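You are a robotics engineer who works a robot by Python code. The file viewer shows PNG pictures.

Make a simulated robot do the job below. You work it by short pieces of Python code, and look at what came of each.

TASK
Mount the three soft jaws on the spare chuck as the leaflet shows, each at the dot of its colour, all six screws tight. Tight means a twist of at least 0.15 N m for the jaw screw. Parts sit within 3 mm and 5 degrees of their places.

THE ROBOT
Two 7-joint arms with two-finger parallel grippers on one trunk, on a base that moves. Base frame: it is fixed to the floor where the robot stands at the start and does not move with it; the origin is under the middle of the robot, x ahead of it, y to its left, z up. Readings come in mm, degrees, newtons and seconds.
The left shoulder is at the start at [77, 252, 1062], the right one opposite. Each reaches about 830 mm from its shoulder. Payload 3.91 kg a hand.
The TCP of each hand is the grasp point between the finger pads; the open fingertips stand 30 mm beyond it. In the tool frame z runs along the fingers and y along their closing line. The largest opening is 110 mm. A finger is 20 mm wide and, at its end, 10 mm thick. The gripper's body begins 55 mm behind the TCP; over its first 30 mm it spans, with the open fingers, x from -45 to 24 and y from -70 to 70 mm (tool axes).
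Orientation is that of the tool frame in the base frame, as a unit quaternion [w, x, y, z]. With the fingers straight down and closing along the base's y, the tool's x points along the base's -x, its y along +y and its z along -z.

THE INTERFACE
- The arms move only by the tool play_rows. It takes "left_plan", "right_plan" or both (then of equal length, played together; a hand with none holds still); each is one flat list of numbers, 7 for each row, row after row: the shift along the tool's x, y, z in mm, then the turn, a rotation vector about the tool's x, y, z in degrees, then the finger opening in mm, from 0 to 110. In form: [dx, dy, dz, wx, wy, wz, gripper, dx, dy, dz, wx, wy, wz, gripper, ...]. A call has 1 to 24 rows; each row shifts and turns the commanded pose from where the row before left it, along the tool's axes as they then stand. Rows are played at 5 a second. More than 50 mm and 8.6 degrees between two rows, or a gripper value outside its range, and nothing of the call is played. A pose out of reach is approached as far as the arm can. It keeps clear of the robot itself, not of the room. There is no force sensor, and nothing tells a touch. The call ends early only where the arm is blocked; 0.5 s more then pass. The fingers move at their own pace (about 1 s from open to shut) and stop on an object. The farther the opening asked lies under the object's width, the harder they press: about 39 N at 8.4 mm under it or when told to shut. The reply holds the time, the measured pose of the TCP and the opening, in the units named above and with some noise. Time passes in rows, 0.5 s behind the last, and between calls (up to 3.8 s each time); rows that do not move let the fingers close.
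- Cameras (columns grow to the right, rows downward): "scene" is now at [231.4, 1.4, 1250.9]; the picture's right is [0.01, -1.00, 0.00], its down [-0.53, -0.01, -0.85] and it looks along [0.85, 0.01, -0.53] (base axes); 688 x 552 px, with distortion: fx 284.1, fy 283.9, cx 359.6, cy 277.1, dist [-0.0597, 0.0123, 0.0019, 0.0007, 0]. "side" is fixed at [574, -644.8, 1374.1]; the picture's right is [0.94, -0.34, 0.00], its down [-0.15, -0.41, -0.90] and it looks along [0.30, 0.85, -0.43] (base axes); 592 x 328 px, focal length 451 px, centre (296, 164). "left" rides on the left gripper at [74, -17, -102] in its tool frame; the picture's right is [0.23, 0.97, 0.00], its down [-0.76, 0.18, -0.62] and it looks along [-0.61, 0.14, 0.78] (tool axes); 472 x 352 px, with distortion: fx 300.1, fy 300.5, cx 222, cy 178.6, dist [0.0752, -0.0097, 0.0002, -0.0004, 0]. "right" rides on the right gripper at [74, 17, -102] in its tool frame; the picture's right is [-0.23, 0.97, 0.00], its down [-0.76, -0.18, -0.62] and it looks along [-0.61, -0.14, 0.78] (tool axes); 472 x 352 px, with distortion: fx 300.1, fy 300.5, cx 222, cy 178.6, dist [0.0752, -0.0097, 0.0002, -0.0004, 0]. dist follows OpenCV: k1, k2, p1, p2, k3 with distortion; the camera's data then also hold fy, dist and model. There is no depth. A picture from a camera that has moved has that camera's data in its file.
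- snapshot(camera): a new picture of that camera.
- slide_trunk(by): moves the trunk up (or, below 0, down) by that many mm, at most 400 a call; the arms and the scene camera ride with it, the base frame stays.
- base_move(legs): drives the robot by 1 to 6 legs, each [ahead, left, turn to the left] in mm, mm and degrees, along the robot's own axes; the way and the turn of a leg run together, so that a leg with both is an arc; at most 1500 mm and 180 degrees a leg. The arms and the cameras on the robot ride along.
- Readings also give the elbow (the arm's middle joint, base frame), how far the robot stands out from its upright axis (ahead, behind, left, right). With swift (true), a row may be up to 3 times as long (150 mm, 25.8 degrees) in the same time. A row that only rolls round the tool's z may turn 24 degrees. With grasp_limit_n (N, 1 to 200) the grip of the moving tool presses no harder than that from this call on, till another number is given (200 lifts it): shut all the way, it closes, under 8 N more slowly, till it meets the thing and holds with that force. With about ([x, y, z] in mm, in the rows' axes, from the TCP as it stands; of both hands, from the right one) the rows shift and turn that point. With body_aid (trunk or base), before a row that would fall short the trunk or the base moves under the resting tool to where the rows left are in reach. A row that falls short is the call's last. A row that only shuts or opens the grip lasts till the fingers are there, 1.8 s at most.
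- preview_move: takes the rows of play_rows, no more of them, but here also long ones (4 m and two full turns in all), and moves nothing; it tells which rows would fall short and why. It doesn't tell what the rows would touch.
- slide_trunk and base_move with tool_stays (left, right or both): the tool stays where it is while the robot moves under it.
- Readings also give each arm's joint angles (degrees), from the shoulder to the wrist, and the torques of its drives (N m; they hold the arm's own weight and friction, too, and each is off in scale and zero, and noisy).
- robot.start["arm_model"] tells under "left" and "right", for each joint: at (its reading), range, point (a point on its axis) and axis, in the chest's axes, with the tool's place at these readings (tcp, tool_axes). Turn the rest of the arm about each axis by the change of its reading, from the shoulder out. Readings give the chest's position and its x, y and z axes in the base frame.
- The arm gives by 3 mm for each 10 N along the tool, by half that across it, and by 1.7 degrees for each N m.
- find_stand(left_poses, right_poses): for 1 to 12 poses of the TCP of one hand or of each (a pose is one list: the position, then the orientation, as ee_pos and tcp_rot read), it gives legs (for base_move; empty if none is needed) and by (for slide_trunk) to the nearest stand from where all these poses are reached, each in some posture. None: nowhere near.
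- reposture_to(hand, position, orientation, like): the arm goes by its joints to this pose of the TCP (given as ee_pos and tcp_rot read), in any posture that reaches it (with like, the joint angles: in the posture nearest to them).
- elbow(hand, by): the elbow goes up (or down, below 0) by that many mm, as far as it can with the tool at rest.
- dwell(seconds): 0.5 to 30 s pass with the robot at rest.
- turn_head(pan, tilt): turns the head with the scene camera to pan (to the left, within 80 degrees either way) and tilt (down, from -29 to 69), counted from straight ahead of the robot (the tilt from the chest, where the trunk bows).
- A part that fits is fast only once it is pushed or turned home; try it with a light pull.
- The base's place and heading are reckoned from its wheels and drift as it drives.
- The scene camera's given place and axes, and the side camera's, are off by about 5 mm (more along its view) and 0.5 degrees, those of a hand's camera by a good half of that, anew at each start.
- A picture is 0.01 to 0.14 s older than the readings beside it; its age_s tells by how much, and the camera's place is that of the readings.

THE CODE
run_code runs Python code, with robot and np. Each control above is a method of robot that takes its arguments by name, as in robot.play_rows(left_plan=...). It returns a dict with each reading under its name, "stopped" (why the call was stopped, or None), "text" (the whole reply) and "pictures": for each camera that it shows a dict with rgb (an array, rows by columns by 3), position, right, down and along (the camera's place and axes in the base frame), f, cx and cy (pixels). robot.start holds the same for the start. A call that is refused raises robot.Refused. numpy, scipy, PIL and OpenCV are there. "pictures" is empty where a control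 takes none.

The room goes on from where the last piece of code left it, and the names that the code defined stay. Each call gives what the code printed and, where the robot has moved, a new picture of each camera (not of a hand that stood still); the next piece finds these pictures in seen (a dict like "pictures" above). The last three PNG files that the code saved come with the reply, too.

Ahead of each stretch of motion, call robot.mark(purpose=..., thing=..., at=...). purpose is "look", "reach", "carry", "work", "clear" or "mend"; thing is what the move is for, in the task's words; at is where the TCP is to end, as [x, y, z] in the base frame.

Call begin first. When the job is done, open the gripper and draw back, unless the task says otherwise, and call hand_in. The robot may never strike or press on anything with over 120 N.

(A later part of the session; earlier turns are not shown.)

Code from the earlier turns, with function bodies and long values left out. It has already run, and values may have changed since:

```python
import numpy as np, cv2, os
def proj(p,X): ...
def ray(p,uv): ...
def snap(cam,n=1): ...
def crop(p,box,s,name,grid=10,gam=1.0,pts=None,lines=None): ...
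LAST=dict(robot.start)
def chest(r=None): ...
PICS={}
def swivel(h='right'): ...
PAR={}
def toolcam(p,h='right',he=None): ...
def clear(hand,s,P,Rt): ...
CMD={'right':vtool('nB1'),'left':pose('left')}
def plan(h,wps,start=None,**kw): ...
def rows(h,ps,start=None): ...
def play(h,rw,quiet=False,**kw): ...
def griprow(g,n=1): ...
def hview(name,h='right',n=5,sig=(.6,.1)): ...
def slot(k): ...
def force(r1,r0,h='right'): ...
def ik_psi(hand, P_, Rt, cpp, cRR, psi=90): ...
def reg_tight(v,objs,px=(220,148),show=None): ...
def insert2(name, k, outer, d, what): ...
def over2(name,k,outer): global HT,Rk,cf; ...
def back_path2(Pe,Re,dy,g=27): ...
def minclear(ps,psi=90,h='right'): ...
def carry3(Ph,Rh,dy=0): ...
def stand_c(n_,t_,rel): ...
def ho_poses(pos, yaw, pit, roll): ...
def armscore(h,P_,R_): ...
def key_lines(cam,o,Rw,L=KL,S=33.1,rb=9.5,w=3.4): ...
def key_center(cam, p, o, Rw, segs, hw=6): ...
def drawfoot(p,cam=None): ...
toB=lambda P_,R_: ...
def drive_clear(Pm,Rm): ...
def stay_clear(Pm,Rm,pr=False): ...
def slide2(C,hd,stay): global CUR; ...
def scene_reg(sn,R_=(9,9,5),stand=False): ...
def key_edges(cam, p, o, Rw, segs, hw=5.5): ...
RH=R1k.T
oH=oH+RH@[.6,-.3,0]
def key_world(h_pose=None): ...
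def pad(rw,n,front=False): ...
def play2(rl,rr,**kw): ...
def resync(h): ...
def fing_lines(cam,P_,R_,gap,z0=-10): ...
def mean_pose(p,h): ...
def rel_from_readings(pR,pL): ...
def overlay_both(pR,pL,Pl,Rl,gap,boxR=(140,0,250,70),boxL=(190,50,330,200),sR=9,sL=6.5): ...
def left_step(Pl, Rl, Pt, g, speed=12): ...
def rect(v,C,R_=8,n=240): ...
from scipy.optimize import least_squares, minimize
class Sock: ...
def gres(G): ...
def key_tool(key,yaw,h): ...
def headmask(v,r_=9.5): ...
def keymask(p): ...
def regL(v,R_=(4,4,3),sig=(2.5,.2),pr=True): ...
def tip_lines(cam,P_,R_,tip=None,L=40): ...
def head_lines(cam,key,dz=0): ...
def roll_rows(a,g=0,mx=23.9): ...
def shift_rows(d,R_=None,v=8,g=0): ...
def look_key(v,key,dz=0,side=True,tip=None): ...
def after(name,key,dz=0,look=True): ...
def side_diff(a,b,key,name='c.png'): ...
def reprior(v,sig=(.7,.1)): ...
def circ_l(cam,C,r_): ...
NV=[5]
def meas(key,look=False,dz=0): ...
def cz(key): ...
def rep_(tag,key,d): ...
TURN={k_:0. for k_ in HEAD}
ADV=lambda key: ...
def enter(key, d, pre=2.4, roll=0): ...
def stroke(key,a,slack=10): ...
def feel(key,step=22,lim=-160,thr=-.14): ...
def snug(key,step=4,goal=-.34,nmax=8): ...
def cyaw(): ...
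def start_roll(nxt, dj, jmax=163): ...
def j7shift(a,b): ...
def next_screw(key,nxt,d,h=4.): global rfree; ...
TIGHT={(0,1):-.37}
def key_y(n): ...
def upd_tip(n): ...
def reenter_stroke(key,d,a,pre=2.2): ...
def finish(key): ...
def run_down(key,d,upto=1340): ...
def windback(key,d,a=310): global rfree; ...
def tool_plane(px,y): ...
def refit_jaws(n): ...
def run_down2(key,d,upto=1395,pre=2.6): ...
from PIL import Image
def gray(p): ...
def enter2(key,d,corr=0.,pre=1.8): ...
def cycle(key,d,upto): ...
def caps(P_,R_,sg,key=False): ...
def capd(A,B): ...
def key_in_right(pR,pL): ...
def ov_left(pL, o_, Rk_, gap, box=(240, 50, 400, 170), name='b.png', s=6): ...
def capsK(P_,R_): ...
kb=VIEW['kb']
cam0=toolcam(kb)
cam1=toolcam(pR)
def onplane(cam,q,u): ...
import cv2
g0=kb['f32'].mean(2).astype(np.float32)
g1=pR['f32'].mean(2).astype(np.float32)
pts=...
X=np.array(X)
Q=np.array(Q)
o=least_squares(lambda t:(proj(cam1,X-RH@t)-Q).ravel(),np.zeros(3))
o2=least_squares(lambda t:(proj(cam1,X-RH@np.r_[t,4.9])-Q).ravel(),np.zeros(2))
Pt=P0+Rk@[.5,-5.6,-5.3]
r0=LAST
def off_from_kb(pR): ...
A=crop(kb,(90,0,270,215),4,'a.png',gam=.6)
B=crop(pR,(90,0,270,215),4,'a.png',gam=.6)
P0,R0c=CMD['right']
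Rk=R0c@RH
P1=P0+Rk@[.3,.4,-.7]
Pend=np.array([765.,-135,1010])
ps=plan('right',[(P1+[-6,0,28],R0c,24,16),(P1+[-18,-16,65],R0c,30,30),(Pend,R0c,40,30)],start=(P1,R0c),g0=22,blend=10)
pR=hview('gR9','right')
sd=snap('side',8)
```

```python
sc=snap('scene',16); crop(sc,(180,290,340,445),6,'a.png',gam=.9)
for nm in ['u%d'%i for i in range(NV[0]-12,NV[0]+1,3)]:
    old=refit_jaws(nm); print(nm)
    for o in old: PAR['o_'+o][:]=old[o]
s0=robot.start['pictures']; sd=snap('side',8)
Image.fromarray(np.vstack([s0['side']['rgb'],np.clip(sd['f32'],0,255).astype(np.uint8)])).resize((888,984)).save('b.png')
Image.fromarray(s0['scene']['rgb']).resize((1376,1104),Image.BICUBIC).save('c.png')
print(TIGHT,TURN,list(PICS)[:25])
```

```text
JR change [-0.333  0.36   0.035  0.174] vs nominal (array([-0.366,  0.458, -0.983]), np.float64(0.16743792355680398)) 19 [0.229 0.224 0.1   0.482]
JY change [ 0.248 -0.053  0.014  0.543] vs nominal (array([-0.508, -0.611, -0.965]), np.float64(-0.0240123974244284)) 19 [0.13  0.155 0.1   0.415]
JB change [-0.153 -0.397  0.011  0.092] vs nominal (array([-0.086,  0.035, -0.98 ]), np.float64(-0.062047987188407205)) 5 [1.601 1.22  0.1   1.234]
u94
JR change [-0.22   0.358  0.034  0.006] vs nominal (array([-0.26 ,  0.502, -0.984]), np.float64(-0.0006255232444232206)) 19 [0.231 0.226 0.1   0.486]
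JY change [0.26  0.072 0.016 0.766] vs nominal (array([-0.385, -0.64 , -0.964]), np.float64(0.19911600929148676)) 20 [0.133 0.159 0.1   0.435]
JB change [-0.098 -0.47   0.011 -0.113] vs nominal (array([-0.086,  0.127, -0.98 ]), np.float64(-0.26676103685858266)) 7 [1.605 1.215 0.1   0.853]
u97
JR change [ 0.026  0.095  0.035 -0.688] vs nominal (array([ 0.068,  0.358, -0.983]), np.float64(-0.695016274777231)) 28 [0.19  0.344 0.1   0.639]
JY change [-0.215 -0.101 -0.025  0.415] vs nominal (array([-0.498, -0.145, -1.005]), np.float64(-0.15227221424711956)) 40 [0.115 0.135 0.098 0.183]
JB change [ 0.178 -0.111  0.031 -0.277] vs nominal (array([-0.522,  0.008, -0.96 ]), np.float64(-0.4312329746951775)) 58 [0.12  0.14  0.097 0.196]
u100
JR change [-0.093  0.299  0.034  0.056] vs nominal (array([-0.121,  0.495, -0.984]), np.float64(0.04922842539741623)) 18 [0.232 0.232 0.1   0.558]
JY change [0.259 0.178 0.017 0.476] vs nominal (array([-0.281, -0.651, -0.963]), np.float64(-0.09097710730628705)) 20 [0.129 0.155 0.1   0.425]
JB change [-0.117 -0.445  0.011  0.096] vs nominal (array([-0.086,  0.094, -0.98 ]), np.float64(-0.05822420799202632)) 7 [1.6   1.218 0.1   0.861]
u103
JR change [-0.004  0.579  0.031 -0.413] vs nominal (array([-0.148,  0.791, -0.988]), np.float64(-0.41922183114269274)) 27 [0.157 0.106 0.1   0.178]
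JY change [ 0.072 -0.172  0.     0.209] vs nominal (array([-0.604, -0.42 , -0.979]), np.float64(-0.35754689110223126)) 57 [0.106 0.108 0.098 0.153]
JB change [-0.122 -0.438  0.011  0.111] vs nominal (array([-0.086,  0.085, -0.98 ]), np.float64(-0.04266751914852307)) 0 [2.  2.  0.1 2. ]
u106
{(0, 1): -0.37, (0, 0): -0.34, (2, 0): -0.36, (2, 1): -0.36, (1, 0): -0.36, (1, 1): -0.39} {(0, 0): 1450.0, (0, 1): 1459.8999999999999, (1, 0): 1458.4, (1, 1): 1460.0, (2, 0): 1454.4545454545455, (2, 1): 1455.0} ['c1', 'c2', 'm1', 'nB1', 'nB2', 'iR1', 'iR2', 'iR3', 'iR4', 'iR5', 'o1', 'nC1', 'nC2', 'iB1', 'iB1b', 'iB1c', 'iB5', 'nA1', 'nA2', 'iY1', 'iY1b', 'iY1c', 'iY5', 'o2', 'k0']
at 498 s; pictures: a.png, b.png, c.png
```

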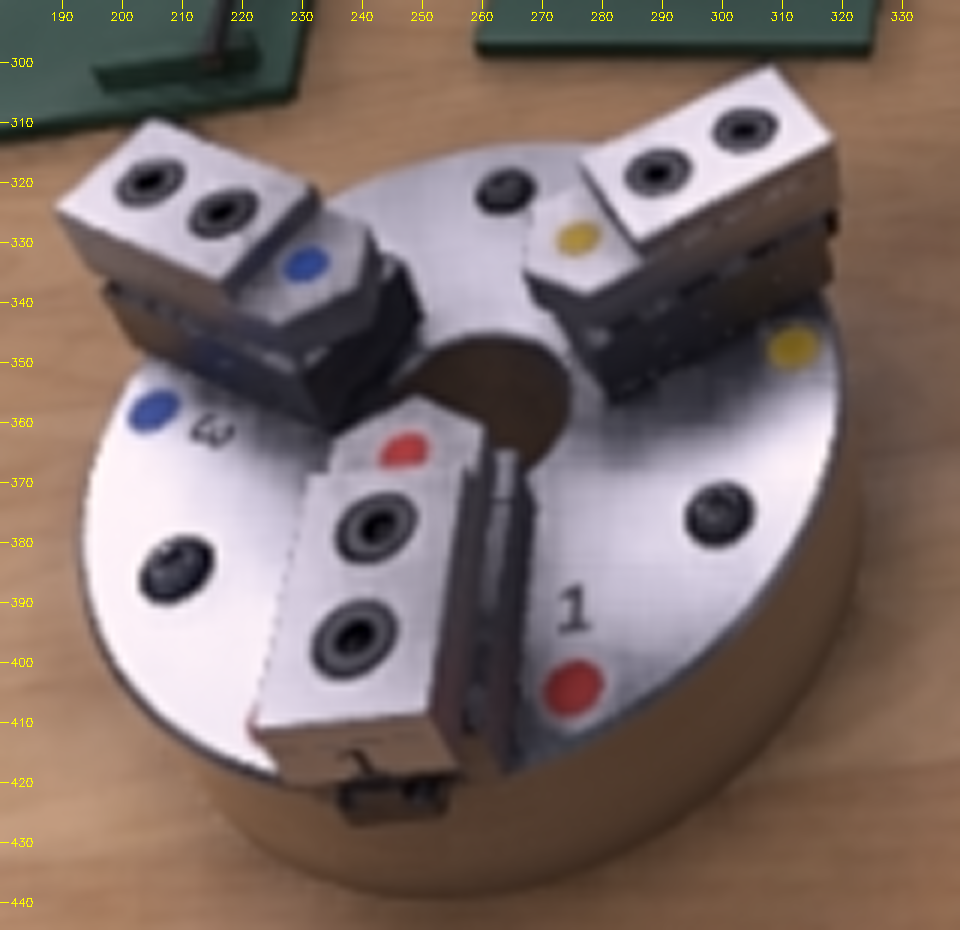

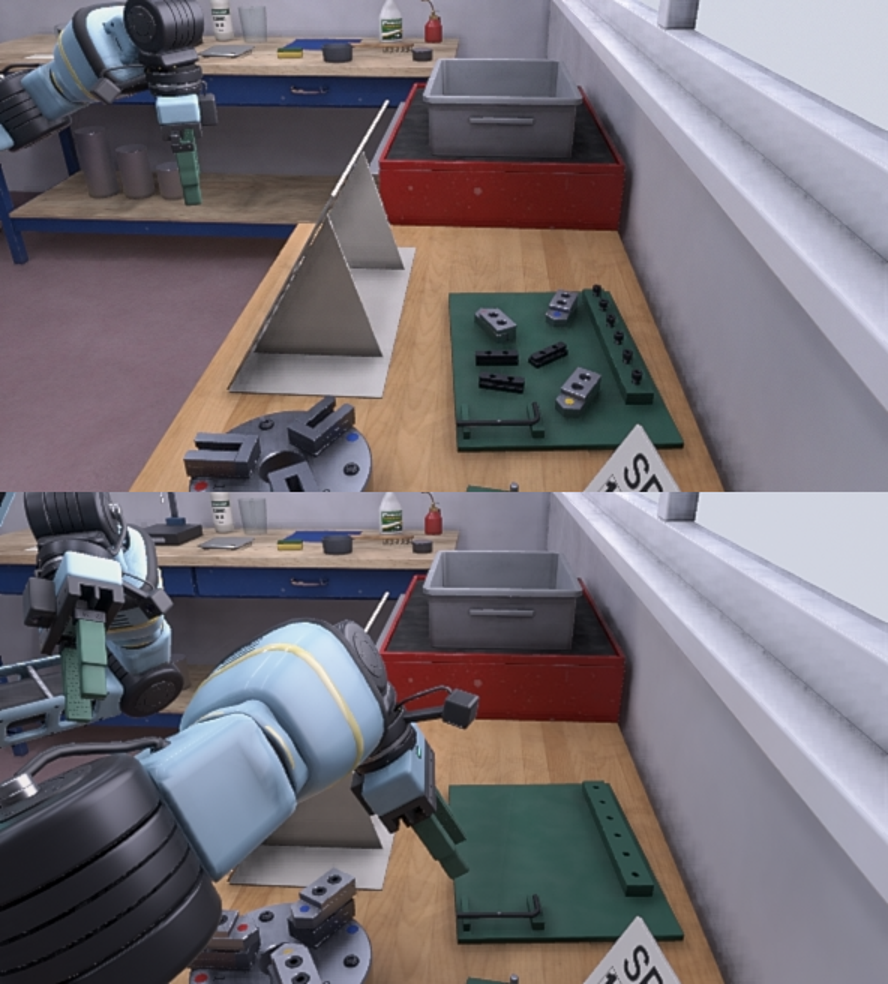

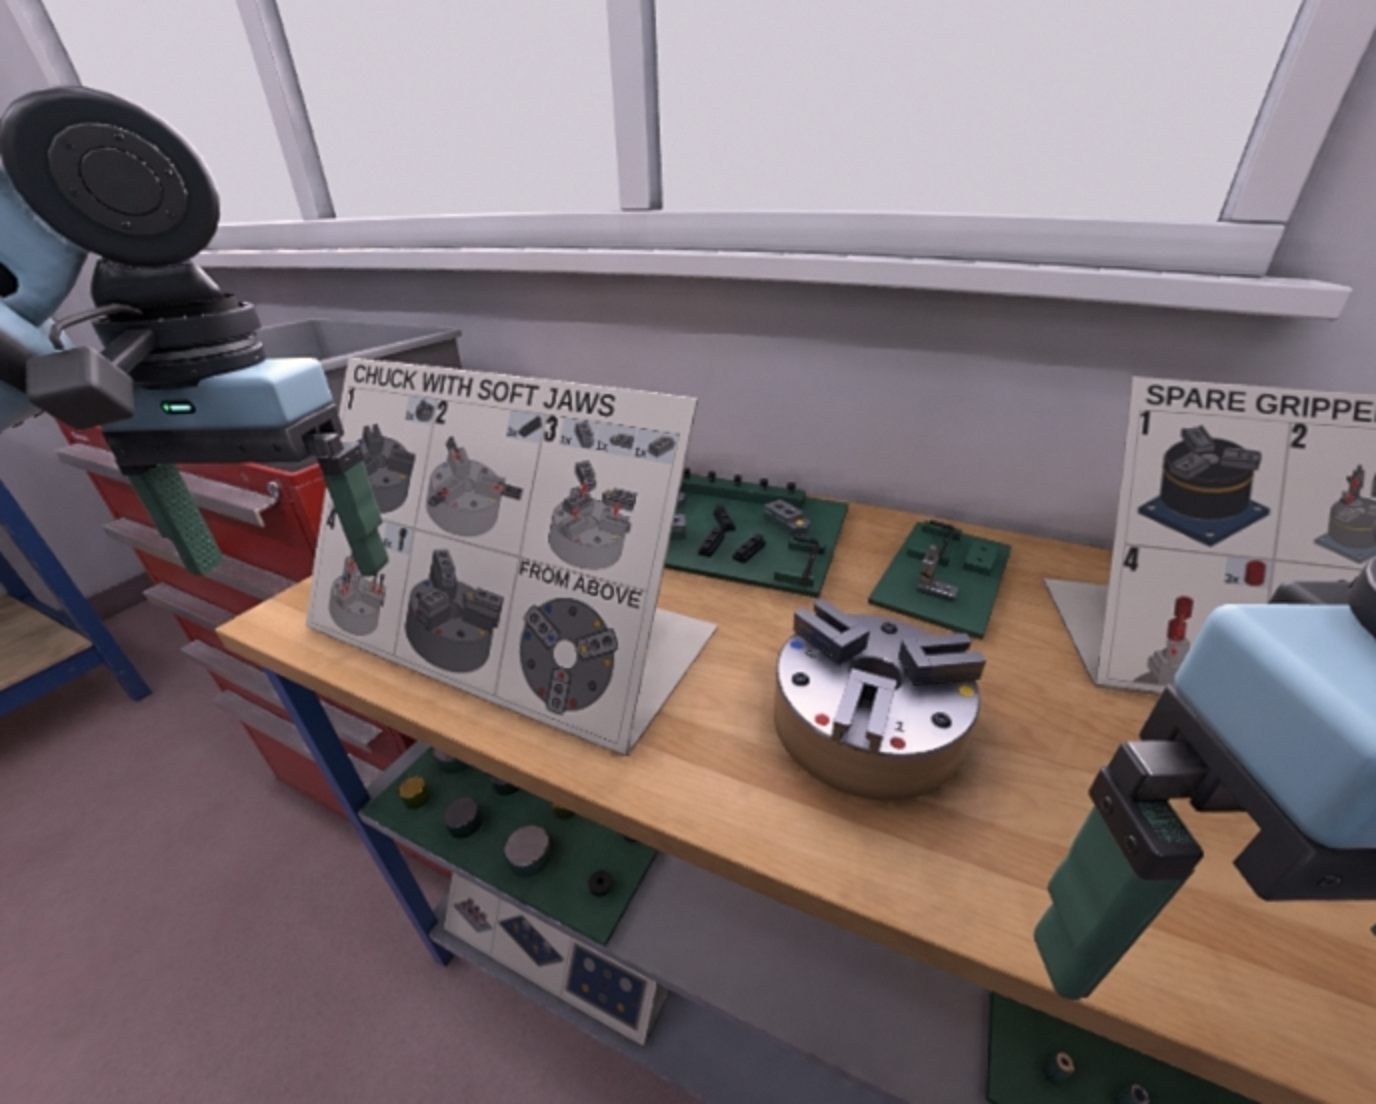

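Request:
hand_in()

```text
Handed in.
```

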